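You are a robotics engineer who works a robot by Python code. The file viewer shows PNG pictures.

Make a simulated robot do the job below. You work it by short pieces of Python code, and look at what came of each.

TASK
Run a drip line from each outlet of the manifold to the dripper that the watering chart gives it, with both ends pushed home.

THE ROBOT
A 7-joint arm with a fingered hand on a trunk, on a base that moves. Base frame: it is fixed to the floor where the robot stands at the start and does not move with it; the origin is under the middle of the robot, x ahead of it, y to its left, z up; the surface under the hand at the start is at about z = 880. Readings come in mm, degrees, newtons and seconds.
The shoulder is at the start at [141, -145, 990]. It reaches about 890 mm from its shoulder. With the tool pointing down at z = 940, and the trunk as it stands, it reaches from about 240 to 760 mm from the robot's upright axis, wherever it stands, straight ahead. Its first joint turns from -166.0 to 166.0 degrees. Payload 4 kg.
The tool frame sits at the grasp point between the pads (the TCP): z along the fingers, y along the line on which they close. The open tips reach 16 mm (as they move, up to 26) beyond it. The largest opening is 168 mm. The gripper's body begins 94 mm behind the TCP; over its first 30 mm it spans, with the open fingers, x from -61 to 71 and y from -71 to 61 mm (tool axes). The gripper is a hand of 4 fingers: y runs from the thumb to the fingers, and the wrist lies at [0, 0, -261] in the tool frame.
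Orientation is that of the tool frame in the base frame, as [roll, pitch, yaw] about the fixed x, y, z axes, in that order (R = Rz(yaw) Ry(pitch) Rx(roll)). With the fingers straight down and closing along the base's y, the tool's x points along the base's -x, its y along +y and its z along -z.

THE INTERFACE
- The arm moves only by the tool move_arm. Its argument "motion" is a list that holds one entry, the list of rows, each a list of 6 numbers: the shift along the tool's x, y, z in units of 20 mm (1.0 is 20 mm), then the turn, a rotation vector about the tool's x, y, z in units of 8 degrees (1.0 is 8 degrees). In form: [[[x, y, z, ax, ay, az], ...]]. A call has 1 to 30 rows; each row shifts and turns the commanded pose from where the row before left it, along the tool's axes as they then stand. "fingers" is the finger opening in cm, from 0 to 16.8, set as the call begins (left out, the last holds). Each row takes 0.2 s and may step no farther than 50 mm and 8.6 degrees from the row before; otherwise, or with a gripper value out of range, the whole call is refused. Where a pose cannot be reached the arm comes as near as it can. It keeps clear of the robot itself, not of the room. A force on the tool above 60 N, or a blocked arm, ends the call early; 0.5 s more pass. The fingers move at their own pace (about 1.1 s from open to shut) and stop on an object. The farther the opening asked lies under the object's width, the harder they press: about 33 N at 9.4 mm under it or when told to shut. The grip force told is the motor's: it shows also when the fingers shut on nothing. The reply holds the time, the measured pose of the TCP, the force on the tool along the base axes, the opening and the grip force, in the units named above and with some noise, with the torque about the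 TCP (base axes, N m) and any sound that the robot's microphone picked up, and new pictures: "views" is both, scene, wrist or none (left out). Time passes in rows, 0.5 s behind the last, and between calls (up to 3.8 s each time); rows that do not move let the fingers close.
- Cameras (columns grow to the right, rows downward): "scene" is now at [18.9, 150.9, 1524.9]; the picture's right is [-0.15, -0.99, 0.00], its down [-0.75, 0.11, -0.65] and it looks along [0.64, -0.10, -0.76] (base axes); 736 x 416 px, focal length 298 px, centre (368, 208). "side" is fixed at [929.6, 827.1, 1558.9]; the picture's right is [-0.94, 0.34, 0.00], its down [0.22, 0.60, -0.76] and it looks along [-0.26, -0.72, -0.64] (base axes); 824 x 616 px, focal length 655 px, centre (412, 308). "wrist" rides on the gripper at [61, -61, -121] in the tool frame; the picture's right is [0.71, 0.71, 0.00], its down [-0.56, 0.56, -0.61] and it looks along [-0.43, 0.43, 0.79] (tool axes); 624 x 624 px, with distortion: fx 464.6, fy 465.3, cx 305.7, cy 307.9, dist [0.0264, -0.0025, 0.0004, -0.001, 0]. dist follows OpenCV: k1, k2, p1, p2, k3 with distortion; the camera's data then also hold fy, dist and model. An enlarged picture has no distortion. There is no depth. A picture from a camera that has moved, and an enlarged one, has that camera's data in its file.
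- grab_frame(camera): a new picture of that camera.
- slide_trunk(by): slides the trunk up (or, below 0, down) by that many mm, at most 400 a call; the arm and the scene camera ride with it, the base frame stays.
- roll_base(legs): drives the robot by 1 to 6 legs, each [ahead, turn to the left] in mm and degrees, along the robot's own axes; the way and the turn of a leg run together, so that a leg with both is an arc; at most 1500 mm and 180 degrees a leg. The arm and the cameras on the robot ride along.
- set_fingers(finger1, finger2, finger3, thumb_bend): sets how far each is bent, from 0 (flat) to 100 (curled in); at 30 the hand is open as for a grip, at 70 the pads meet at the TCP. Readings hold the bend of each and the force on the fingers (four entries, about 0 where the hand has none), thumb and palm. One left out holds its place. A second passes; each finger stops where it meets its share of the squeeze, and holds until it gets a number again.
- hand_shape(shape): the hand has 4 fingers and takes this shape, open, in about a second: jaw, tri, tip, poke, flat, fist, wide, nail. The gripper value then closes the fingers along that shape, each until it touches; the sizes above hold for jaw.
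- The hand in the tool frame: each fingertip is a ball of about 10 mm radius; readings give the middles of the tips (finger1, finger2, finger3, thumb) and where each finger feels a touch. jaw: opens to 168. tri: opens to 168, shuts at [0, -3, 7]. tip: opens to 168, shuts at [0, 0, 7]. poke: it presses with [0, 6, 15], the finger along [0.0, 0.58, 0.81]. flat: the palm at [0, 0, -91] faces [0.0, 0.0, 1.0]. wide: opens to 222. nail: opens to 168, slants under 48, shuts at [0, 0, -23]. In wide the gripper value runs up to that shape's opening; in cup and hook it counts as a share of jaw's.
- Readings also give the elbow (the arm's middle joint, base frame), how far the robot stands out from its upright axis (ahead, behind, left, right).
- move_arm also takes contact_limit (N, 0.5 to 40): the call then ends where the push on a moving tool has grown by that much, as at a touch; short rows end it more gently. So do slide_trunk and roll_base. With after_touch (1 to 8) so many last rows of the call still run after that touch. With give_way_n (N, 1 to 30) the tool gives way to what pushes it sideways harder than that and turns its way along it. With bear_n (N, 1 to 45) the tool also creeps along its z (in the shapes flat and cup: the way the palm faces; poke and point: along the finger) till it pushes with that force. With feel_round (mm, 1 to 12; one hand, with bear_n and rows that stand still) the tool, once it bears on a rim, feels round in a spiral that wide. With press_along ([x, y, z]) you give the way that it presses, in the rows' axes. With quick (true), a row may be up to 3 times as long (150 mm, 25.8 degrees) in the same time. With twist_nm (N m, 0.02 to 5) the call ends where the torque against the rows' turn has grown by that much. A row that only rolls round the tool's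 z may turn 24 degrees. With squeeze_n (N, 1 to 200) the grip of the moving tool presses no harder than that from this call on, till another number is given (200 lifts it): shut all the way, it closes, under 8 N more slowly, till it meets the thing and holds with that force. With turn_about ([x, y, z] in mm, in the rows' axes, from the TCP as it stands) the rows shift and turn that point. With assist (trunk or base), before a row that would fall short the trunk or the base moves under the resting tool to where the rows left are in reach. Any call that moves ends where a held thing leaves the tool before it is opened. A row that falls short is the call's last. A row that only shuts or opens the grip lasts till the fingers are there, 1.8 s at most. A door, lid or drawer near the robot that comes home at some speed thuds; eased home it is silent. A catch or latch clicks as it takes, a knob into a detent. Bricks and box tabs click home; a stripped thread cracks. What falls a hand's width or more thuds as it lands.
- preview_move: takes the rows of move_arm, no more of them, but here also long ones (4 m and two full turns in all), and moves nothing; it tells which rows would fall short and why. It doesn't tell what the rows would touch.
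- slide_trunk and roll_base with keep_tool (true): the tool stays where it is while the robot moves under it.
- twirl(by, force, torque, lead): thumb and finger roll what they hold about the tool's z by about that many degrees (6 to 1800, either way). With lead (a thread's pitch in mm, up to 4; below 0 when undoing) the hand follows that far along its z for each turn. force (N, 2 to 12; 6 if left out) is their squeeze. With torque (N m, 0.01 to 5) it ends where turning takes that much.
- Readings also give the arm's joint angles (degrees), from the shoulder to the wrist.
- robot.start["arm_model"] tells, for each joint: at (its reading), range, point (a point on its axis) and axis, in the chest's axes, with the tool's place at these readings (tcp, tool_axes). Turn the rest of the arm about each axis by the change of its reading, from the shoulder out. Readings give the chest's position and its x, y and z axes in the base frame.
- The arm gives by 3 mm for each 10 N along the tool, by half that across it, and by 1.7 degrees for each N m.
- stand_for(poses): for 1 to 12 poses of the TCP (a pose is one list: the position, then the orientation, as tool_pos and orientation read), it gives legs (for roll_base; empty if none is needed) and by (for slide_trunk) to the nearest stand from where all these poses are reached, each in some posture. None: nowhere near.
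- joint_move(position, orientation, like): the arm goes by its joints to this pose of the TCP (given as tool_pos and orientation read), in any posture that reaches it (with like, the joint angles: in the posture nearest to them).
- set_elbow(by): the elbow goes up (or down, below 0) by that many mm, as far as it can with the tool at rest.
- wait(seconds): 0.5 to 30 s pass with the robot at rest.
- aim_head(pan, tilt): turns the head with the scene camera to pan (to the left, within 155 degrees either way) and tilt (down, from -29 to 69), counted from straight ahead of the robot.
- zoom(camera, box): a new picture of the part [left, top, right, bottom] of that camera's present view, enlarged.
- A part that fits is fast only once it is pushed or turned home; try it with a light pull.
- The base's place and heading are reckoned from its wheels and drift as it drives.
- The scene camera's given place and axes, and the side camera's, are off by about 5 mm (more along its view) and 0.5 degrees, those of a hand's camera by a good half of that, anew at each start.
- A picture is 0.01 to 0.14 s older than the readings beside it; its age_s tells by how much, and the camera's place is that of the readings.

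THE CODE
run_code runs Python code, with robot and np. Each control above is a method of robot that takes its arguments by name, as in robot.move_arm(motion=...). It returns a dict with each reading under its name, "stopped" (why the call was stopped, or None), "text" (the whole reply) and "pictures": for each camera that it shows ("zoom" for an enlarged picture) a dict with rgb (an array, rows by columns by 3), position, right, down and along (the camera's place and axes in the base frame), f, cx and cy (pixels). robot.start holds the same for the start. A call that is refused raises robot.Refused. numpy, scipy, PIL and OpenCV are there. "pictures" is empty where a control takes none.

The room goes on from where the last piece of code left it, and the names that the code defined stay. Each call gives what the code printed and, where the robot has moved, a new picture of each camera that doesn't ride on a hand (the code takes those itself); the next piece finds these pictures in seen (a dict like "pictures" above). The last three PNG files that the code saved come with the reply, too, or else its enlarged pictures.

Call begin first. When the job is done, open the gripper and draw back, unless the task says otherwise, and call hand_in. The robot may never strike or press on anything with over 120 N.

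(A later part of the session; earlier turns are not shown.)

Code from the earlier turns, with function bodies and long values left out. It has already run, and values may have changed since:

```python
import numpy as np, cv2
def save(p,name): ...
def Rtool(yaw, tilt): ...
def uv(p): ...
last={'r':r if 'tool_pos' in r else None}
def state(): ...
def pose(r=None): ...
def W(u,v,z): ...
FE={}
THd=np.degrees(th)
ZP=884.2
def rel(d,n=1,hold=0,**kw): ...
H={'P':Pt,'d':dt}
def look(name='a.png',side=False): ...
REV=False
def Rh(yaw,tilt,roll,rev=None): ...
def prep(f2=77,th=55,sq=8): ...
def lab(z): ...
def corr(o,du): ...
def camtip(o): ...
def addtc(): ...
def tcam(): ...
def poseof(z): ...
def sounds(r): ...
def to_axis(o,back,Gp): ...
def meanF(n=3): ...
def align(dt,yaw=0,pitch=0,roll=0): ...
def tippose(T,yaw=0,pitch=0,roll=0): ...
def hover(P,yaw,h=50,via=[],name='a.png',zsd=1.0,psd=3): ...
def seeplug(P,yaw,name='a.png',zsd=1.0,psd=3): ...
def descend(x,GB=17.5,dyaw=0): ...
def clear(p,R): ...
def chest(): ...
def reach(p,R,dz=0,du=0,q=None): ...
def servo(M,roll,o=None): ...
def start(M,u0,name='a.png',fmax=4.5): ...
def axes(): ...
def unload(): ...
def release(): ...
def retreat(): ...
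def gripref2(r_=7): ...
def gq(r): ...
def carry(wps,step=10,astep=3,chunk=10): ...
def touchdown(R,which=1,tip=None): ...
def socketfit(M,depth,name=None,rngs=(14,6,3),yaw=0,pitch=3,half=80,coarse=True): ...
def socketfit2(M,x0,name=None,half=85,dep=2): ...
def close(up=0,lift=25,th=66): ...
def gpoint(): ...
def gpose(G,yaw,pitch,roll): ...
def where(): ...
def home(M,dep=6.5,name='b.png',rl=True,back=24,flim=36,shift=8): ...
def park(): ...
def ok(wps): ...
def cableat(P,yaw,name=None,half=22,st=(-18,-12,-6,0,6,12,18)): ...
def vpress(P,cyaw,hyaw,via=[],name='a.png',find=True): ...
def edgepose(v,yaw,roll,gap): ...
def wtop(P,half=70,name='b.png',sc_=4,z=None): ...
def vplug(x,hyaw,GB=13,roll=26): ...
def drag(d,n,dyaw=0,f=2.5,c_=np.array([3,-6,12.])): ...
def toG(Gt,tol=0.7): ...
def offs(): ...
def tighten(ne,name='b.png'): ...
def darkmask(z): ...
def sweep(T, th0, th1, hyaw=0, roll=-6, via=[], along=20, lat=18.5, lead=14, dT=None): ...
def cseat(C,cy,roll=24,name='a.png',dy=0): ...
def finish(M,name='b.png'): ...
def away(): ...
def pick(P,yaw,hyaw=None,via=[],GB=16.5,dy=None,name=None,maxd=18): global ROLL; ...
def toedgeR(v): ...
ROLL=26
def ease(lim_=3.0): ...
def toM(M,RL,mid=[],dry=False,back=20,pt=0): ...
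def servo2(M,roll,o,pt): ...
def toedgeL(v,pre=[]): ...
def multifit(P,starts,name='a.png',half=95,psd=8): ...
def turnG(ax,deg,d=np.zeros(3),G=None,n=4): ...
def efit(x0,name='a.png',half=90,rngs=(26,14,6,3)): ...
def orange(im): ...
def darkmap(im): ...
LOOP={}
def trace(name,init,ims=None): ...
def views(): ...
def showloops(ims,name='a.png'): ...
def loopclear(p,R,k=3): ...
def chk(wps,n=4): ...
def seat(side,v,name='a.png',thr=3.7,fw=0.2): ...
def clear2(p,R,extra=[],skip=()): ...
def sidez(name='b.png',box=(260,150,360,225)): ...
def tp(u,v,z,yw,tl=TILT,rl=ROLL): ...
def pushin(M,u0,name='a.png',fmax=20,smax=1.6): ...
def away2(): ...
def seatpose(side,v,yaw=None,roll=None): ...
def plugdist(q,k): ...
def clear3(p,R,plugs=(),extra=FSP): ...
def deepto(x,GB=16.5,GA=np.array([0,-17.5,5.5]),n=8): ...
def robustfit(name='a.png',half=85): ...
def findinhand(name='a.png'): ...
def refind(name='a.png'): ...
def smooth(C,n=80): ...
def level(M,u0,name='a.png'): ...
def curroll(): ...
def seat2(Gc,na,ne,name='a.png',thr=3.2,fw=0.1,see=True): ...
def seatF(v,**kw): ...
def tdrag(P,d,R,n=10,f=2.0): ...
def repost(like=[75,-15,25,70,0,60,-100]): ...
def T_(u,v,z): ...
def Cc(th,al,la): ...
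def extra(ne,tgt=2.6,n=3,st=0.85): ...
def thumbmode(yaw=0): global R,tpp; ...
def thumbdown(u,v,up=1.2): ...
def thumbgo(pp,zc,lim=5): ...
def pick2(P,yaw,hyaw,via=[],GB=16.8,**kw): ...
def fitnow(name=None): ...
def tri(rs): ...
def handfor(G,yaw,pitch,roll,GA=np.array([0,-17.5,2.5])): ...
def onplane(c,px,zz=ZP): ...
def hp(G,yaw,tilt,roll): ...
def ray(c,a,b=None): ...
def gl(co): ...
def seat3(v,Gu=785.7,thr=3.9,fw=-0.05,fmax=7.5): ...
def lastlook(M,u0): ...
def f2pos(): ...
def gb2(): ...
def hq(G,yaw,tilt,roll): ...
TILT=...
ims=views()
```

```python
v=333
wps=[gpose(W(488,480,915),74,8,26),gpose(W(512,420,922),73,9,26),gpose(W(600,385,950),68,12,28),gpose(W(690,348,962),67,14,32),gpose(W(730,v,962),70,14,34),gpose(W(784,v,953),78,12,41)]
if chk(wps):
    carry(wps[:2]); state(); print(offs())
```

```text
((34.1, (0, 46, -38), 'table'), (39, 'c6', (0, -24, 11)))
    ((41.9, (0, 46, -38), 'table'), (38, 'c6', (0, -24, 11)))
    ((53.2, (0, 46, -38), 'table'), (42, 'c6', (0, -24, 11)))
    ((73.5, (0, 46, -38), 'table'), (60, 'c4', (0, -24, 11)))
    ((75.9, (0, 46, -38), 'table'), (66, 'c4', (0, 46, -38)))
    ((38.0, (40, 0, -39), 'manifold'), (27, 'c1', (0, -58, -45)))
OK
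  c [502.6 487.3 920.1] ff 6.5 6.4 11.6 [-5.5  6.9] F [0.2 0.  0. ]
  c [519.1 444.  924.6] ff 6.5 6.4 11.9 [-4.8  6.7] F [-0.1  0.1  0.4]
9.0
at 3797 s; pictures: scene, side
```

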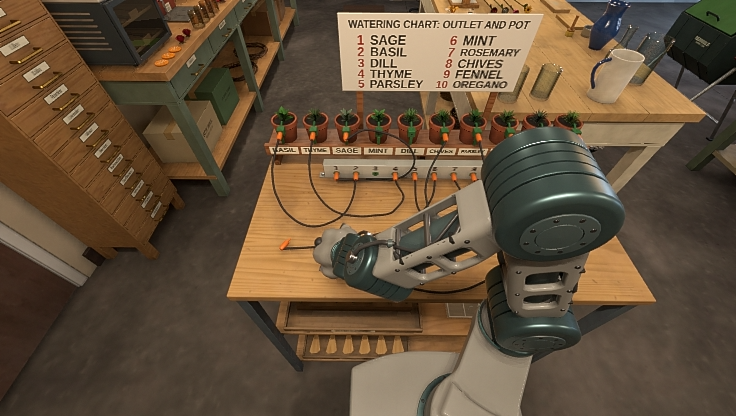

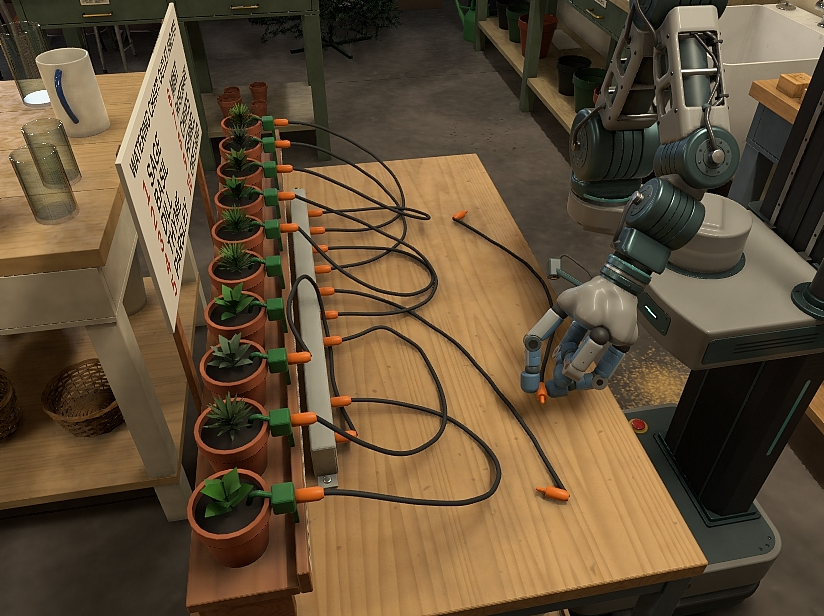

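```python
carry(wps[2:]); state(); o=fitnow('a.png'); print(np.round(H['d'],2))
```

```text
c [610.  408.3 956.1] ff 6.4 6.3 12.6 [-3.9  6.8] F [-0.6  0.5  0. ]
  c [701.3 369.  968.4] ff 6.4 6.2 12.9 [-4.   6.7] F [-0.1  0.8 -0.8]
  c [781.5 357.2 962.2] ff 6.4 6.0 12.2 [-3.9  7.4] F [ 0.1 -0.6  0.5]
  c [789.8 356.1 959.5] ff 6.3 6.0 14.1 [-2.8  8. ] F [ 0.1 -0.3 -0.4]
   G [ 0.  -9.2 12.6] offs 10.3 GB 14.3 91 [77.4 16.6] b 76.0 66.0 [-1.2, -2.8] [-24.0, 8.4] ff 6.5 5.9 [-0.7 -0.5 -0.2]
[-1.   0.1  0.3]
at 3806 s; pictures: scene, side, a.png
```

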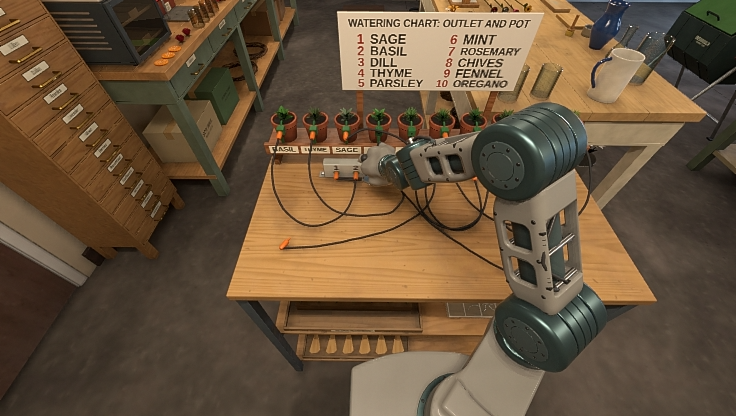

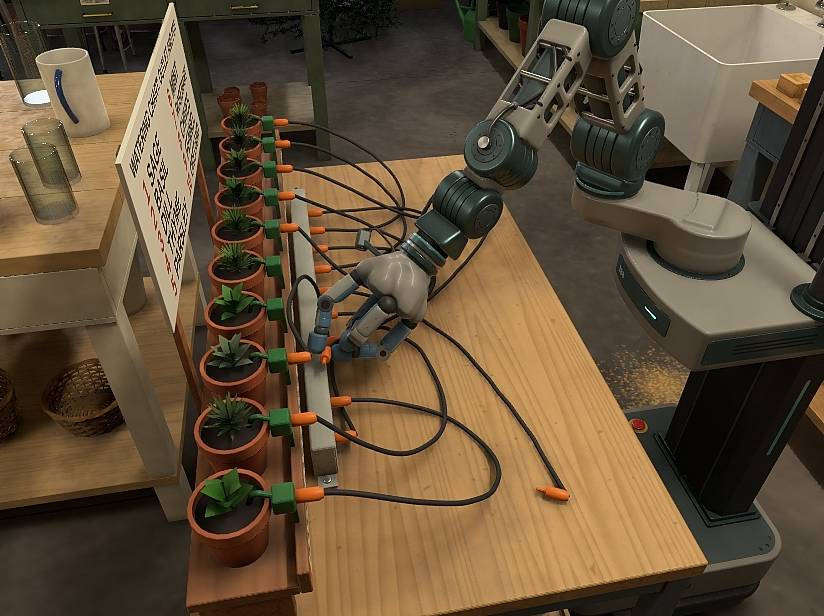

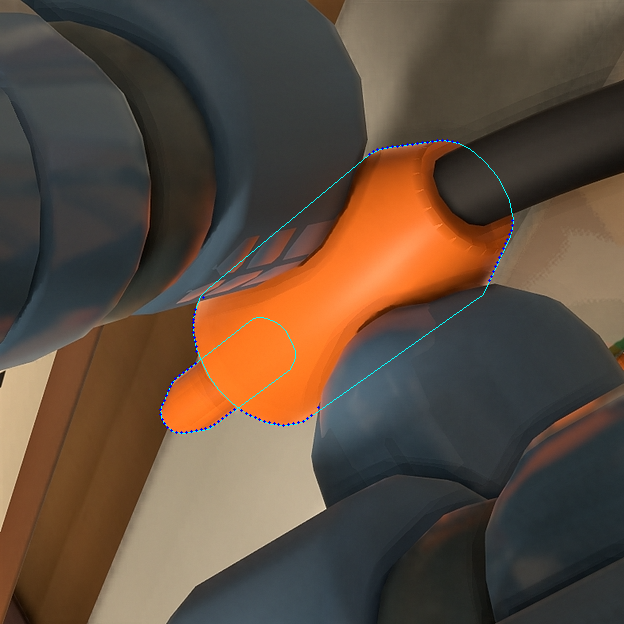

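```python
ne=seat3(v,thr=3.4)
```

```text
STOP stopped in row 9: the force on the tool changed by as much as was asked; the commanded pos
   G [ 0.  -9.1 12.9] offs 10.6 GB 14.3 88 [77.3 16.2] b 76.0 66.0 [-1.2, -2.8] [-24.0, 8.4] ff 6.5 6.0 [-0.1  1.5 -0.2]
  f2 [767. 331. 947.] th [790.7 325.1 954.1] G [784.  332.8 942.3] [ 0.  -9.1 12.9]
   G [ 0.  -9.  12.9] offs 9.8 GB 14.3 89 [75.8 13.5] b 76.0 66.0 [-1.2, -2.8] [-23.5, 9.9] ff 4.5 3.5 [-1.5 -0.2  2.7]
   G [ 0.  -9.2 12.6] offs 9.5 GB 14.3 82 [75.  12.2] b 76.0 66.0 [-1.2, -2.8] [-23.5, 9.9] ff 5.3 4.3 [-2.1  1.   3.8]
   G [ 0.  -9.3 12.4] offs 9.2 GB 14.2 81 [74.9 11.8] b 76.0 66.0 [-1.2, -2.8] [-23.5, 9.9] ff 5.4 4.6 [-2.6  0.7  3.3]
   G [ 0.  -9.8 11.7] offs 9.0 GB 14.5 79 [75.  11.1] b 76.0 66.0 [-2.2, -4.0] [-23.5, 9.9] ff 5.7 5.2 [-2.8  0.5  6. ]
   G [ 0.  -9.8 11.7] offs 9.0 GB 14.5 84 [74.9 11.1] b 76.0 66.0 [-2.2, -4.0] [-23.5, 9.9] ff 5.8 5.2 [-2.8  0.   5.3]
   G [  0.  -10.3  11. ] offs 8.2 GB 15.1 80 [74.7 10.7] b 76.0 66.0 [-2.2, -4.0] [-23.5, 9.9] ff 5.7 5.4 [-1.8  1.4  7.2]
  f2 [767.9 329.2 945.4] th [792.6 325.7 950.6] G [784.4 331.1 941.5] [  0.  -10.3  11. ]
[-0.92, 0.08, 0.37]
at 3819 s; pictures: scene, side, a.png
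```

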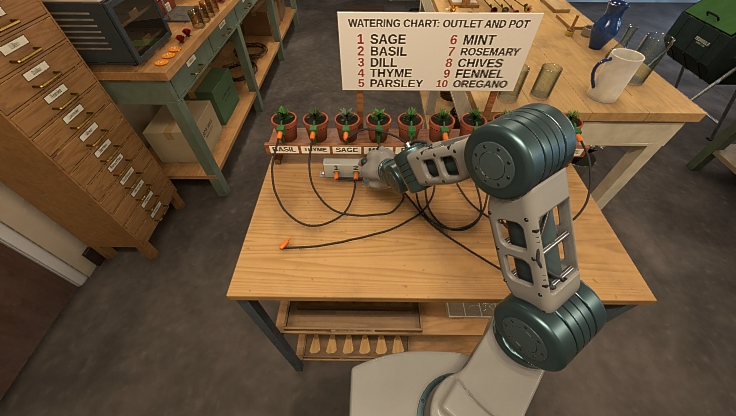

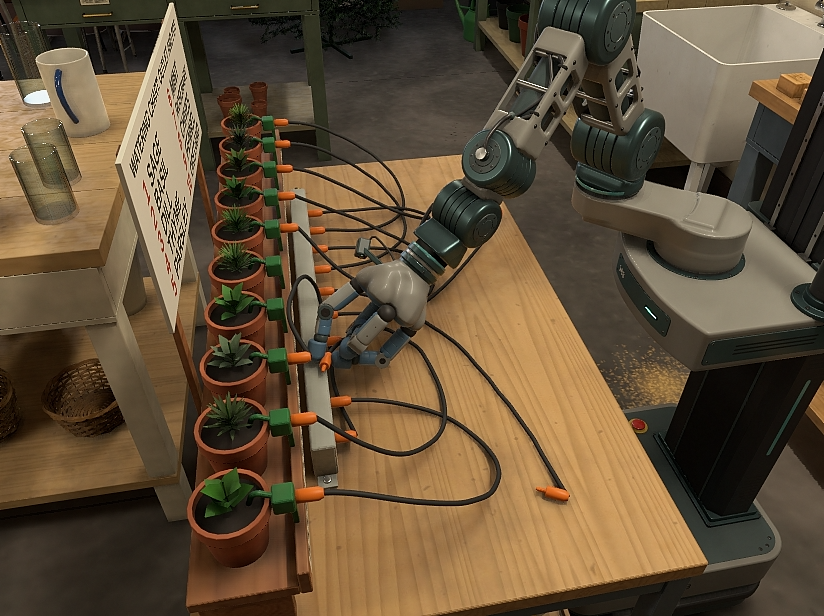

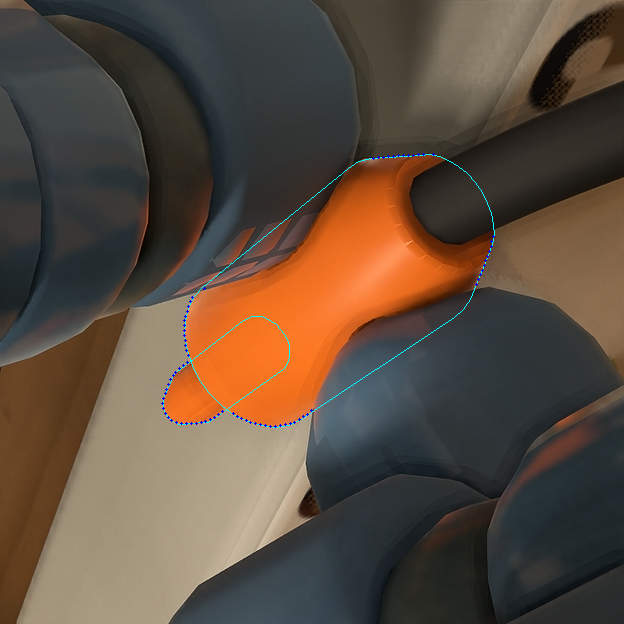

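```python
def seatmore(ne,thr=3.6,fmax=10.5,n=8,st=0.8,fw=-0.05):
    for i in range(n):
        d=pose()[1]@H['d']
        r=rel(-st*ne+fw*d,1,hold=2);o=fitnow()
        if offs()<thr or np.linalg.norm(last['r']['contact_force'])>fmax or gpoint()[1]>18.3: break
    where();save(o['im'],'a.png');print(np.round(H['d'],2).tolist())
seatmore(ne)
```

```text
G [  0.  -10.9  10.3] offs 7.3 GB 15.3 81 [74.5  9.7] b 77.0 65.0 [-2.2, -4.0] [-24.7, 10.5] ff 6.0 5.7 [-2.2  0.   6.7]
   G [  0.  -11.1  10. ] offs 6.9 GB 15.8 85 [75.1 10.1] b 77.0 65.0 [-2.2, -4.0] [-24.7, 10.5] ff 5.3 5.7 [-1.3  1.   7.4]
   G [  0.  -11.4   9.6] offs 7.2 GB 15.8 84 [74.9  9.6] b 77.0 65.0 [-3.3, -5.4] [-24.7, 10.5] ff 6.5 6.0 [-2.6  1.1  7.3]
   G [  0.  -12.1   8.7] offs 6.6 GB 16.2 87 [75.7  9.7] b 77.0 65.0 [-3.3, -5.4] [-25.8, 10.2] ff 5.9 5.1 [-1.5  0.3  6.9]
   G [  0.  -13.6   6.5] offs 3.8 GB 17.3 100 [77.3 12.2] b 77.0 65.0 [-3.3, -5.4] [-26.1, 10.6] ff 6.1 3.4 [-4.   0.   3.6]
   G [  0.  -13.7   6.3] offs 3.6 GB 17.5 101 [77.4 12.3] b 77.0 65.0 [-3.3, -5.4] [-26.1, 10.6] ff 6.3 3.9 [-4.5  1.3  4. ]
STOP stopped in row 3: the held thing left the tool; the commanded pose is now the measured one
   G [  0.  -14.    6.2] offs 4.1 GB 17.6 104 [77.4 12.8] b 77.0 65.0 [-3.3, -5.4] [-27.2, 9.7] ff 4.4 2.7 [-3.6  0.8  2.7]
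   G [  0.  -14.    6.2] offs 4.1 GB 17.6 102 [77.4 12.8] b 77.0 65.0 [-3.3, -5.4] [-27.2, 9.7] ff 4.4 2.8 [-2.7  0.6  2.8]
  f2 [767.2 329.7 941.4] th [794.5 325.6 947.6] G [783.  329.3 941.2] [  0.  -14.    6.2]
[-0.94, 0.09, 0.32]
at 3829 s; pictures: scene, side, a.png
```

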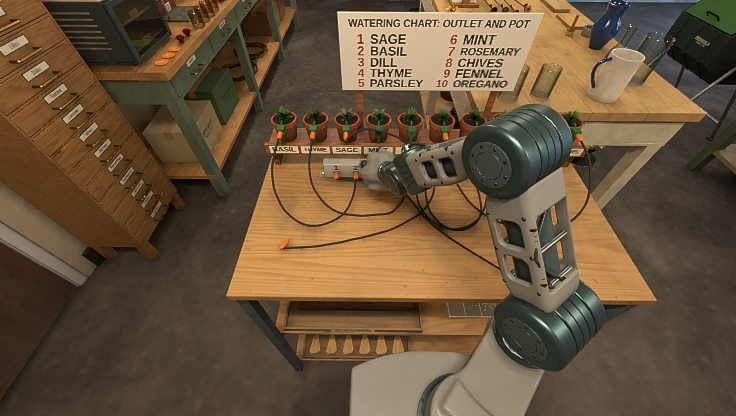

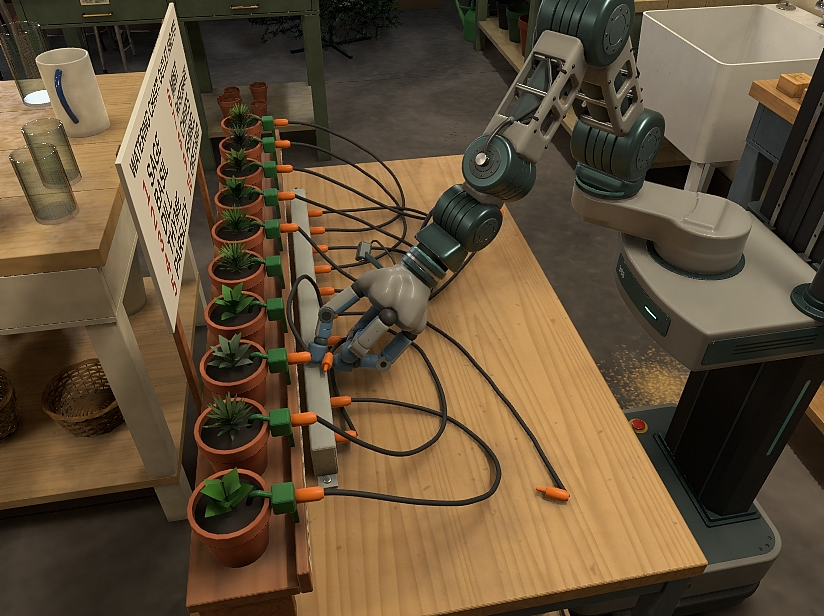

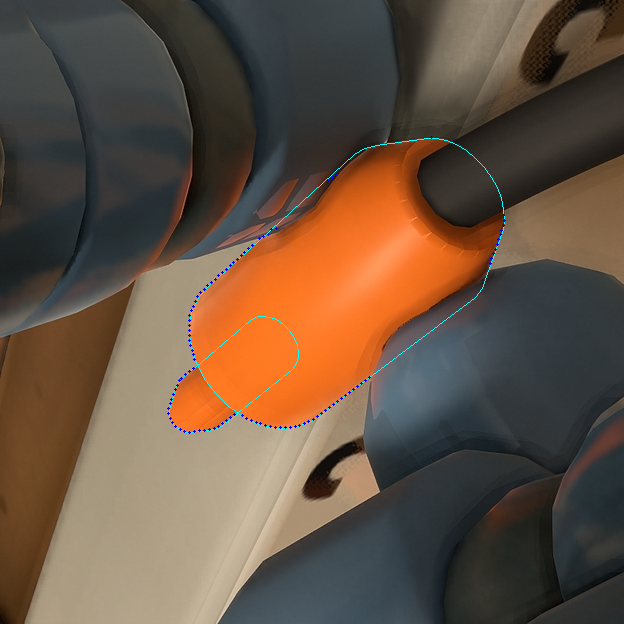

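```python
ne=W(-0.25,0,0.968); ease(); o=tighten(ne); state(); o=fitnow('a.png'); print(np.round(H['d'],2))
```

```text
eased [-2.3  0.3  1.9]
b 78.0 64.0 tips [-5.9, -4.7] [-29.1, 9.9] ff 5.0 4.5 touch [[1.0, -11.1, -1.5], [0.1, -23.2, 5.6]] 14.1 F [-1.7 -0.4  2.1]
b 77.0 66.0 tips [-3.9, -4.5] [-26.3, 11.1] ff 8.7 10.1 touch [[1.3, -8.7, 0.2], [-0.3, -21.0, 8.1]] 14.7 F [-0.7 -1.1  3.8]
b 76.0 66.0 tips [-1.0, -2.7] [-23.8, 8.8] ff 12.0 12.0 touch [[0.2, -6.4, -0.2], [0.1, -19.0, 5.7]] 13.9 F [-0.4  0.1 -0.3]
b 76.0 66.0 tips [-1.0, -2.7] [-23.0, 10.1] ff 11.8 11.6 touch [[1.0, -6.9, -1.2], [0.3, -18.5, 6.0]] 13.7 F [-0.4 -0.8 -0.2]
fit 74 74 tries 19 yaw,pitch [75.8  8.6] G [  0.  -12.3   6.3] GB 18.0 offs 2.1 d [-0.92, 0.11, 0.39]
  f2 [765.1 331.2 951.5] th [789.4 326.6 957.4] G [779.3 329.4 952.9] [  0.  -12.3   6.3]
gq [-5.9  1.5] offs 2.1
   G [  0.  -12.2   6.5] offs 2.3 GB 18.0 82 [75.8  8.7] b 76.0 66.0 [-1.0, -2.7] [-23.0, 10.1] ff 11.9 11.7 [ 0.1  0.7 -0.1]
[-0.9  0.1  0.4]
at 3837 s; pictures: scene, side, b.png, a.png
```

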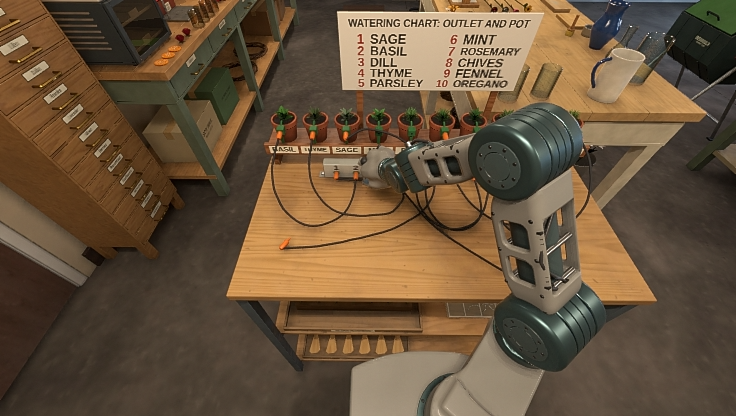

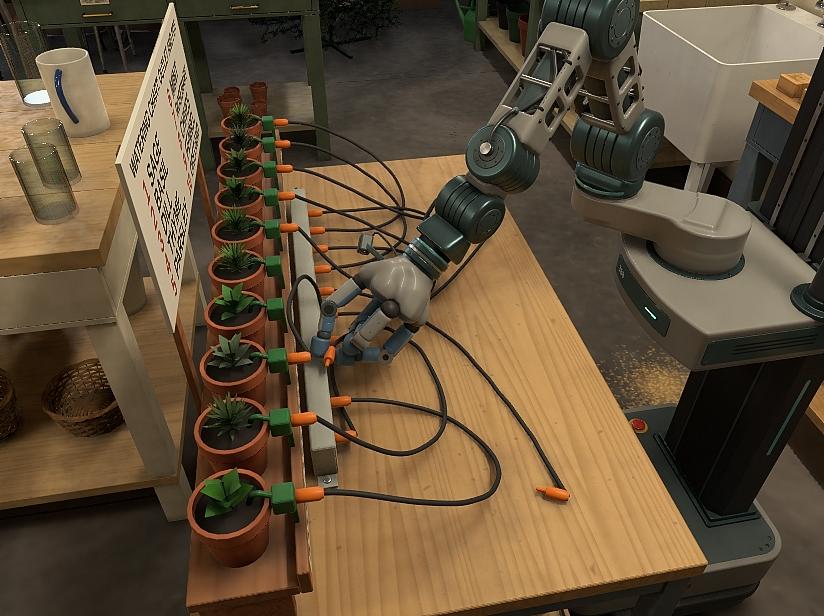

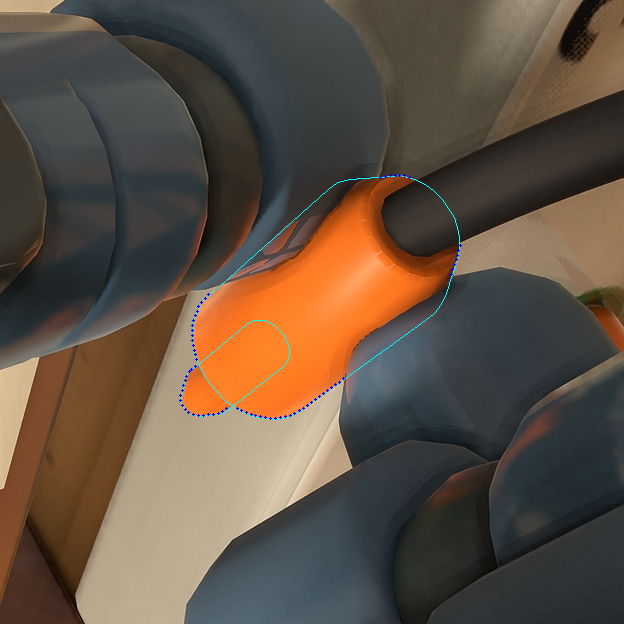

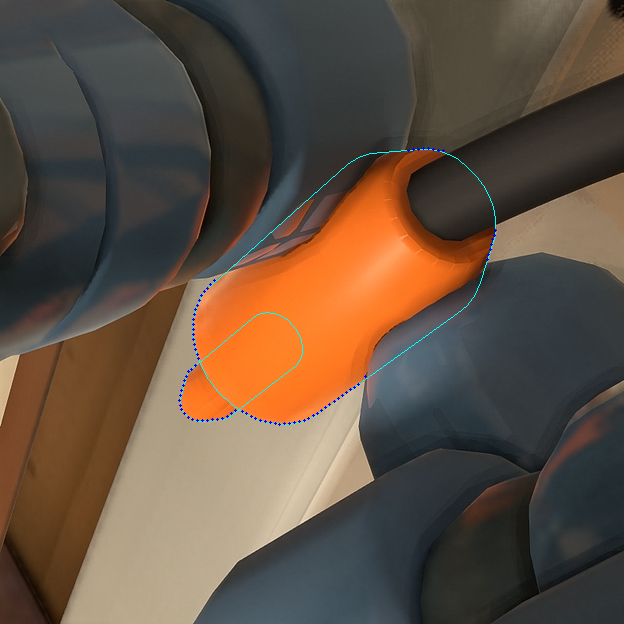

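```python
M=FE['M3'];RL=2;pt=2
mid=[gpose(W(745,328,955),60,10,32),gpose(W(722,318,940),30,8,18),gpose(W(715,312,920),8,5,6)]
if chk(mid+[tippose(M+W(-42,0,4),0,pt,RL),tippose(M+W(-20,0,0),0,pt,RL)]):
    print(loopclear(*tippose(M+W(12,0,0),0,pt,RL)))
    o=toM(M,RL,mid,pt=pt);print(offs(),np.round(H['d'],2))
```

```text
((45.3, (-16, 0, -25), 'manifold'), (39, 'c1', (0, -58, -45)))
    ((62.7, (40, 0, -39), 'table'), (51, 'c2', (0, 20, -20)))
    ((50.4, (40, 0, -39), 'table'), (41, 'c2', (0, 20, -20)))
    ((40.0, (40, 0, -39), 'table'), (32, 'c2', (0, 20, -20)))
    ((28.0, (-40, 0, -42), 'manifold'), (24, 'c2', (0, 20, -20)))
OK
[(8, 'c1', (0, -24, 11)), (19, 'c2', (0, 20, -20)), (25, 'c4', (0, -40, -15))]
[(65.4, (-16, 0, -25), 'manifold'), (62.7, (40, 0, -39), 'table'), (50.4, (40, 0, -39), 'table'), (40.0, (40, 0, -39), 'table'), (28.0, (-40, 0, -42), 'manifold'), (2.9, (-28, 0, -33), 'manifold')] OK
  c [754.8 346.6 953.8] ff 11.7 11.6 13.8 [-6.2  2. ] F [ 1.1  0.1 -0.4]
  c [747.8 327.4 936. ] ff 11.7 11.7 13.9 [-5.3  1.9] F [ 0.5 -0.5 -0.3]
  c [749.1 310.9 903.5] ff 11.9 11.8 14.0 [-5.7  2.5] F [-0.  -0.5  0.6]
  c [764.1 311.5 901. ] ff 11.9 11.9 13.1 [-5.8  3.6] F [-0.4 -0.2 -0.1]
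inhand tip [-27.2  -7.4  17.9] yaw,pitch [2.9 1.7] GB 18.7 G-c [1.3 0.8 2.6] n 67 63
 hole-M [-0.   0.7 -1. ] 0.88 tip-hole [-20.3   1.   -1.4]
2.2 [-0.9  0.2  0.4]
at 3847 s; pictures: scene, side, b.png
```

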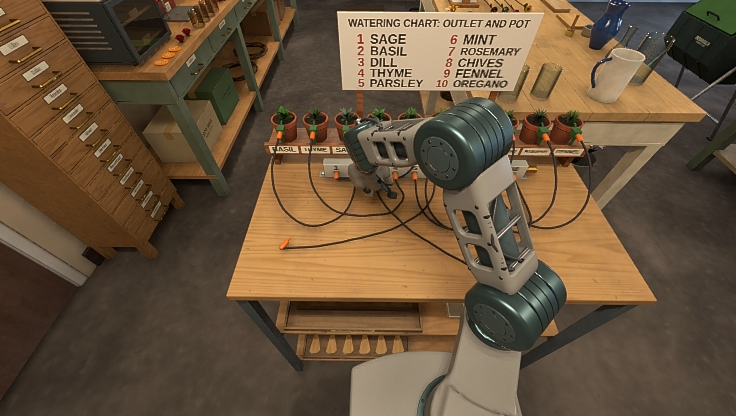

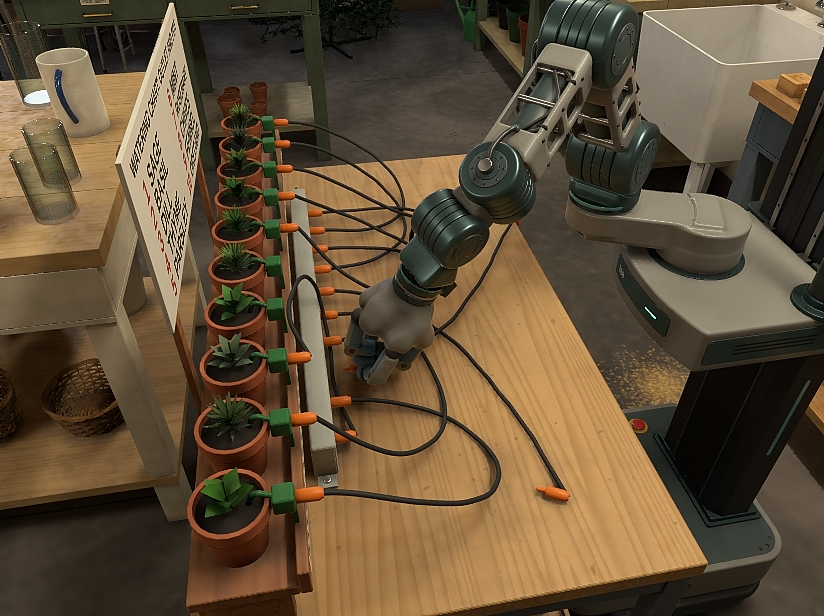

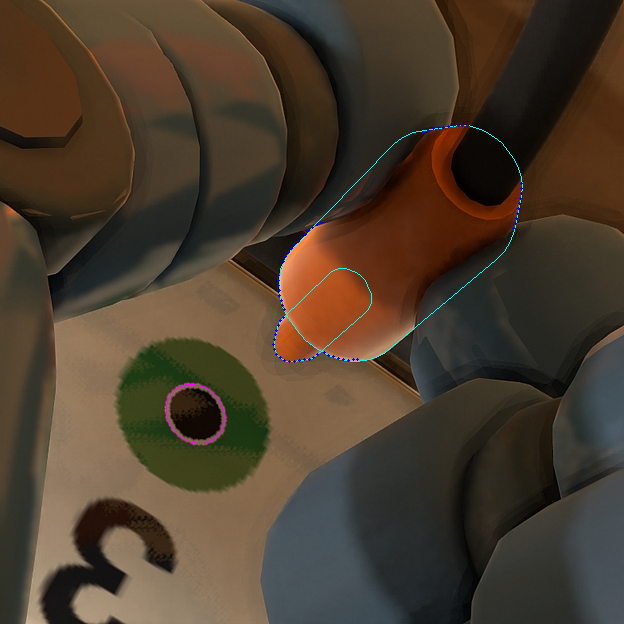

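```python
o,u0=servo2(M,RL,o,pt); u0=lastlook(M,u0); print('offs',offs()); o,dep=level(M,u0,name='a.png'); print('offs',offs(),dep)
```

```text
inhand tip [-27.2  -6.9  18. ] yaw,pitch [0.7 2.2] GB 19.4 G-c [1.4 0.5 3.1] n 66 64
 hole-M [-0.   0.  -1.2] 0.87 tip-hole [-15.8   0.8  -0.6]
  tip-hole [-9.7  0.2  0. ] 0.86 73 [2.1 1.4]
  tip-hole [-2.9  1.5 -0.1] 0.63 73 [2.6 1.4]
  last [-2.6  0.5  1. ] 0.62 72 [2.7 1.2]
offs 2.1
b 76.0 66.0 tips [-1.0, -2.7] [-23.0, 10.1] ff 11.6 11.9 touch [[-0.4, -7.3, -0.7], [0.7, -19.1, 6.0]] 13.6 F [-1.7 -0.4 -0.7]
  depth [ 2.9 -0.5 -1.3] [3.2 0.4] 56 [-1.1  0.  -0.8]
offs 2.1 2.9111765858878575
at 3856 s; pictures: scene, side, a.png
```

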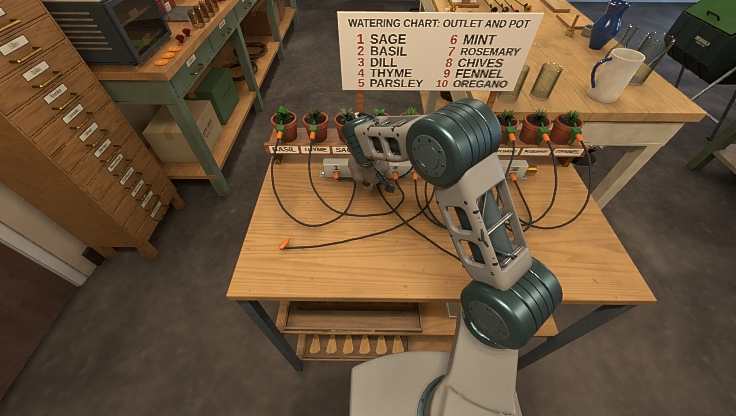

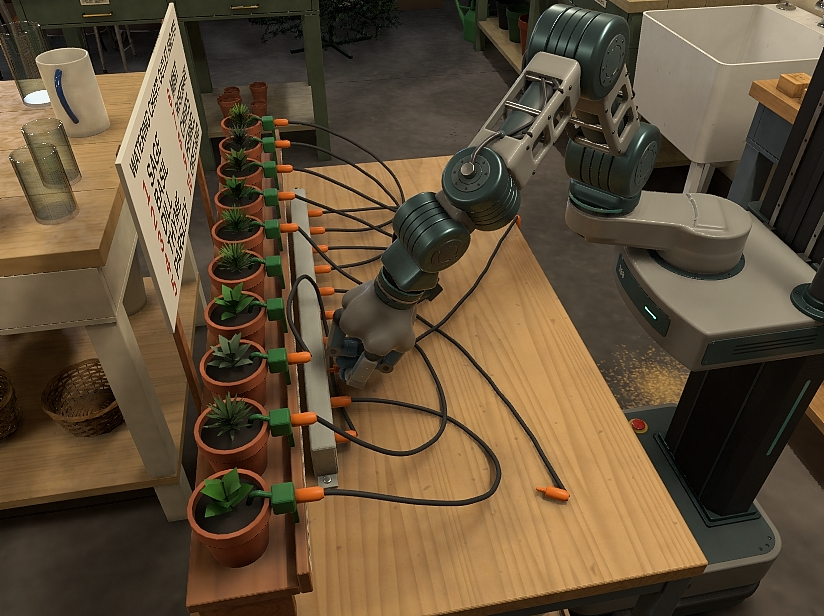

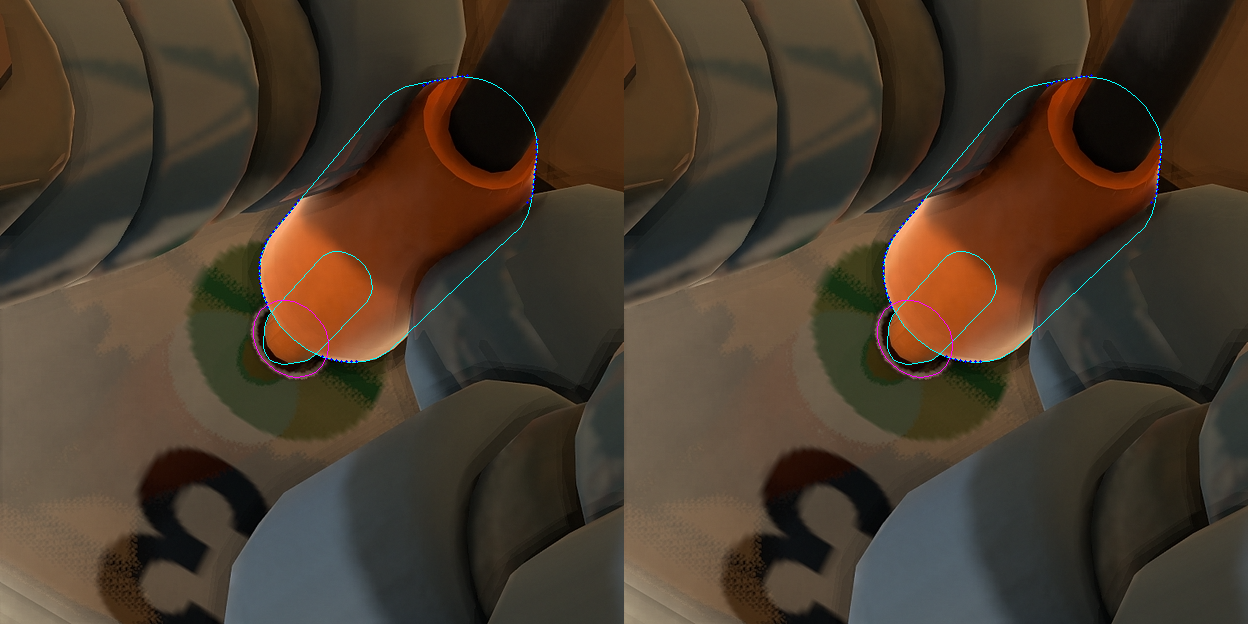

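```python
o,dep,snap=pushin(M,2.0); print(dep,snap,offs())
```

```text
b 76.0 66.0 tips [-1.0, -2.7] [-23.0, 10.1] ff 11.1 12.2 touch [[0.4, -6.7, 0.4], [-0.3, -19.0, 6.0]] 13.5 F [-2.5 -0.7 -0.6]
  depth [ 4.4 -0.1 -1.8] [ 2.4 -0.5]
  depth [ 5.7  0.5 -0.2] slip [-0.2 -0.2 -0.1] [ 2.  -0.8] F [-3.8 -1.2 -0.8] ff [0.0, 10.9] [-6.5  2.3] [] 51
  depth [ 5.   0.5 -0.2] slip [-0.9 -0.2  0.6] [ 2.5 -0.7] F [-4.5 -1.3 -0.5] ff [0.1, 11.2] [-5.8  2.4] [] 62
  depth [ 7.1  1.1 -1.9] slip [-1.2 -0.3  0.7] [ 2.4 -0.7] F [-5.7 -1.6 -0.5] ff [0.0, 11.4] [-6.2  1.7] [] 62
  depth [ 7.5  0.8 -0.6] slip [-1.6  0.   0.5] [ 3.7 -2.1] F [-7.3 -0.4 -1. ] ff [0.0, 11.8] [-6.1  3.5] [] 60
7.535536870977876 False 1.5
at 3866 s; pictures: scene, side, a.png
```

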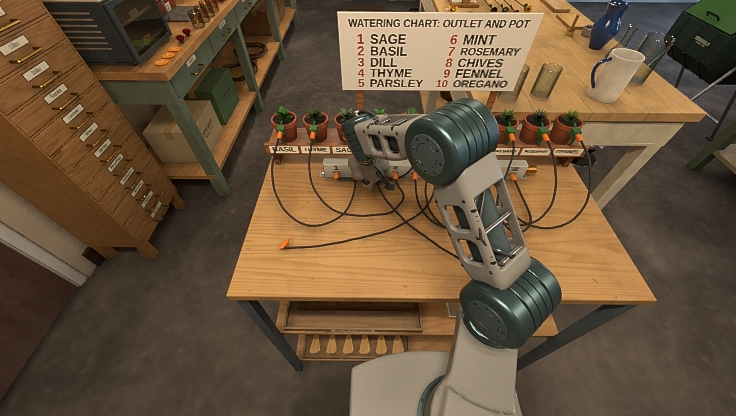

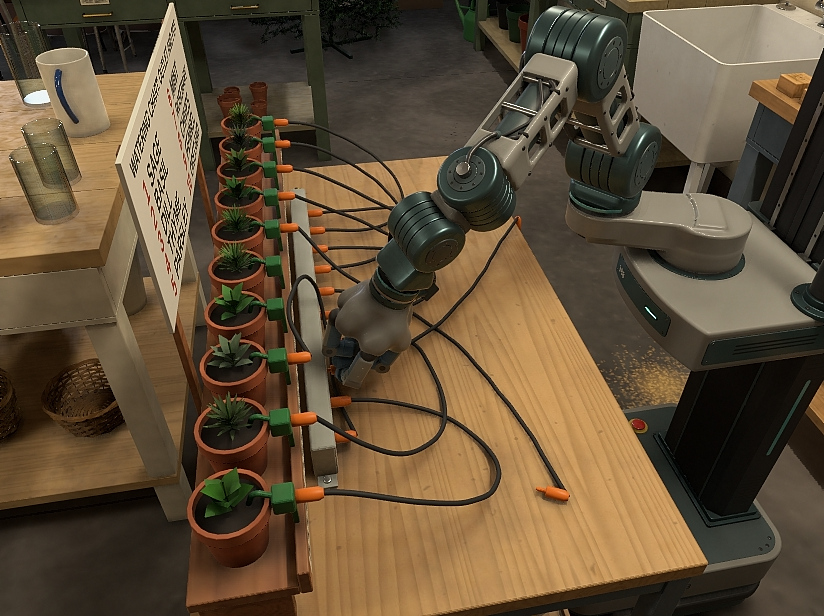

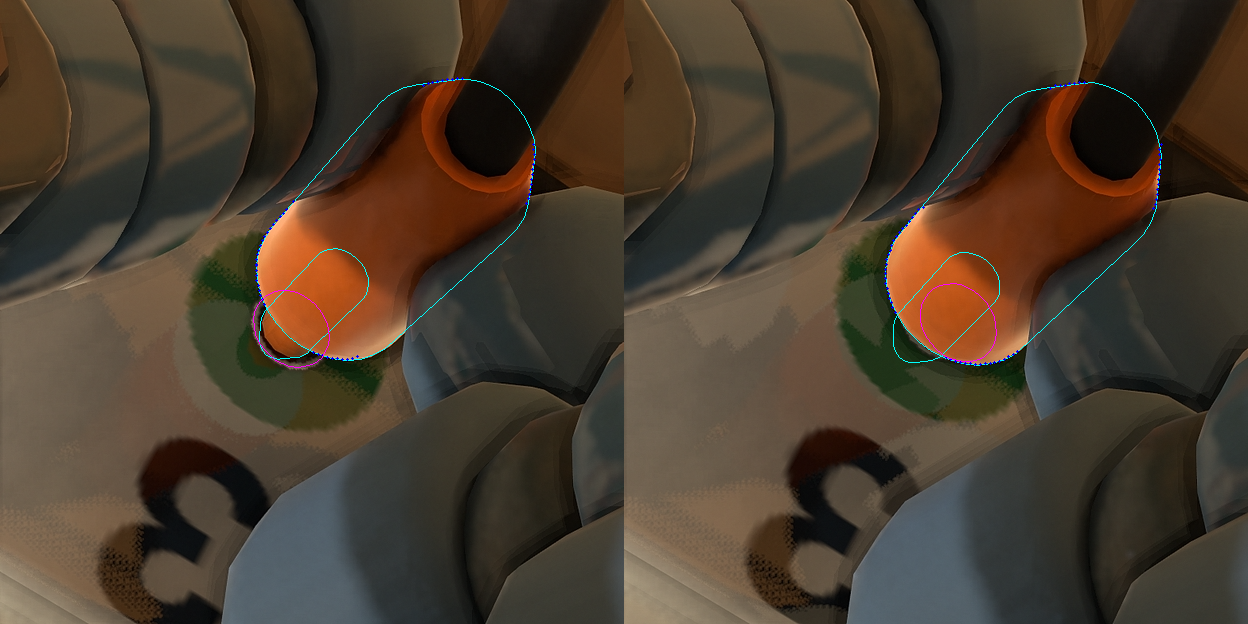

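```python
snap=home(M,dep,shift=8)
```

```text
socket: face-M [-6.2 -1.8 -0.2] yaw,pitch [4.2 1. ] n 94 94
  to taper [ 1.6 -1.7 -2.7]
b 76.0 68.0 tips [-1.7, -2.4] [-22.4, 11.4] ff 12.7 11.8 touch [[-2.4, -5.8, 2.1], [-1.8, -17.3, 8.8]] 13.3 F [-5.9 -1.6  1.9]
   [1.9 1.3 0.5] F [-9.6 -0.6 -0.2] [0.1, 13.8] 12.4 []
   [2.5 0.8 0.1] F [-12.5  -0.2  -0. ] [0.1, 14.5] 11.7 []
   [4.4 0.3 0.9] F [-11.2   0.1   0.1] [0.1, 14.6] 13.1 []
   [7.5 0.3 1.2] F [-9.6 -0.  -0.9] [0.0, 14.0] 12.3 ['heard: snap']
   [5.6 0.9 0.5] F [-14.    0.1   0.6] [0.1, 15.2] 13.5 []
   [8.5 1.2 1.2] F [-15.8   1.2   0.6] [0.0, 16.9] 12.2 []
socket: face-M [ 0.6 -0.1 -1.2] yaw,pitch [0.8 0. ] n 94 90
SNAP
at 3890 s; pictures: scene, side, b.png
```

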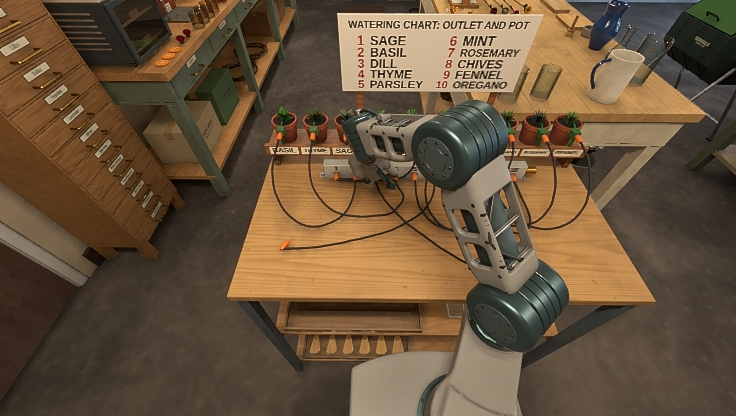

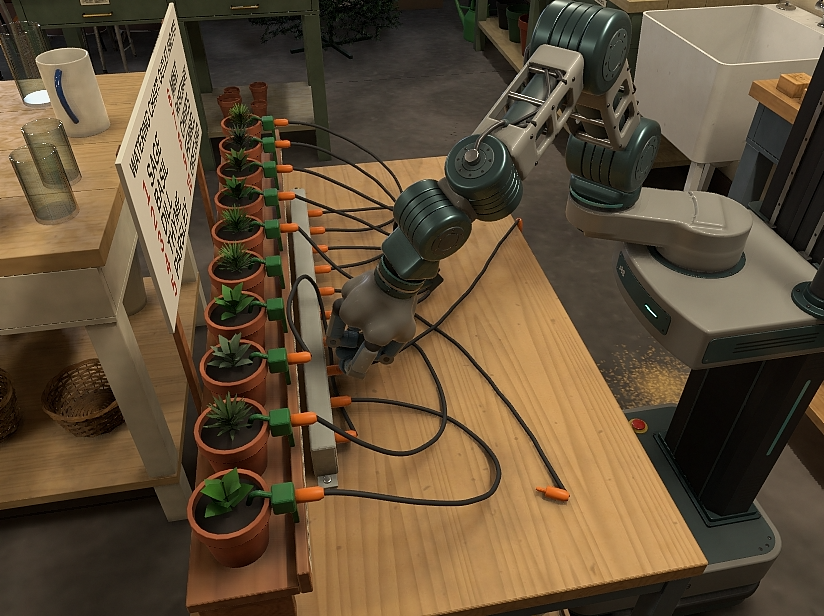

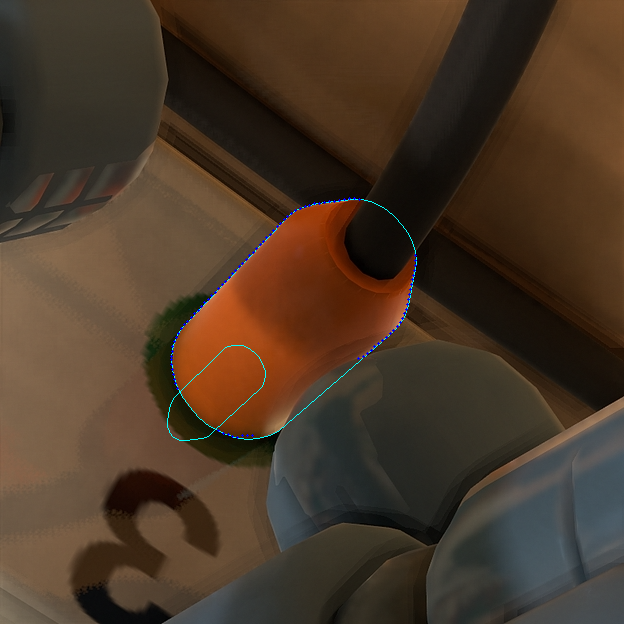

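```python
away(); park(); look('a.png'); sidez('b.png',[440,170,580,280])
```

```text
at 3902 s; pictures: scene, side, a.png, b.png
```

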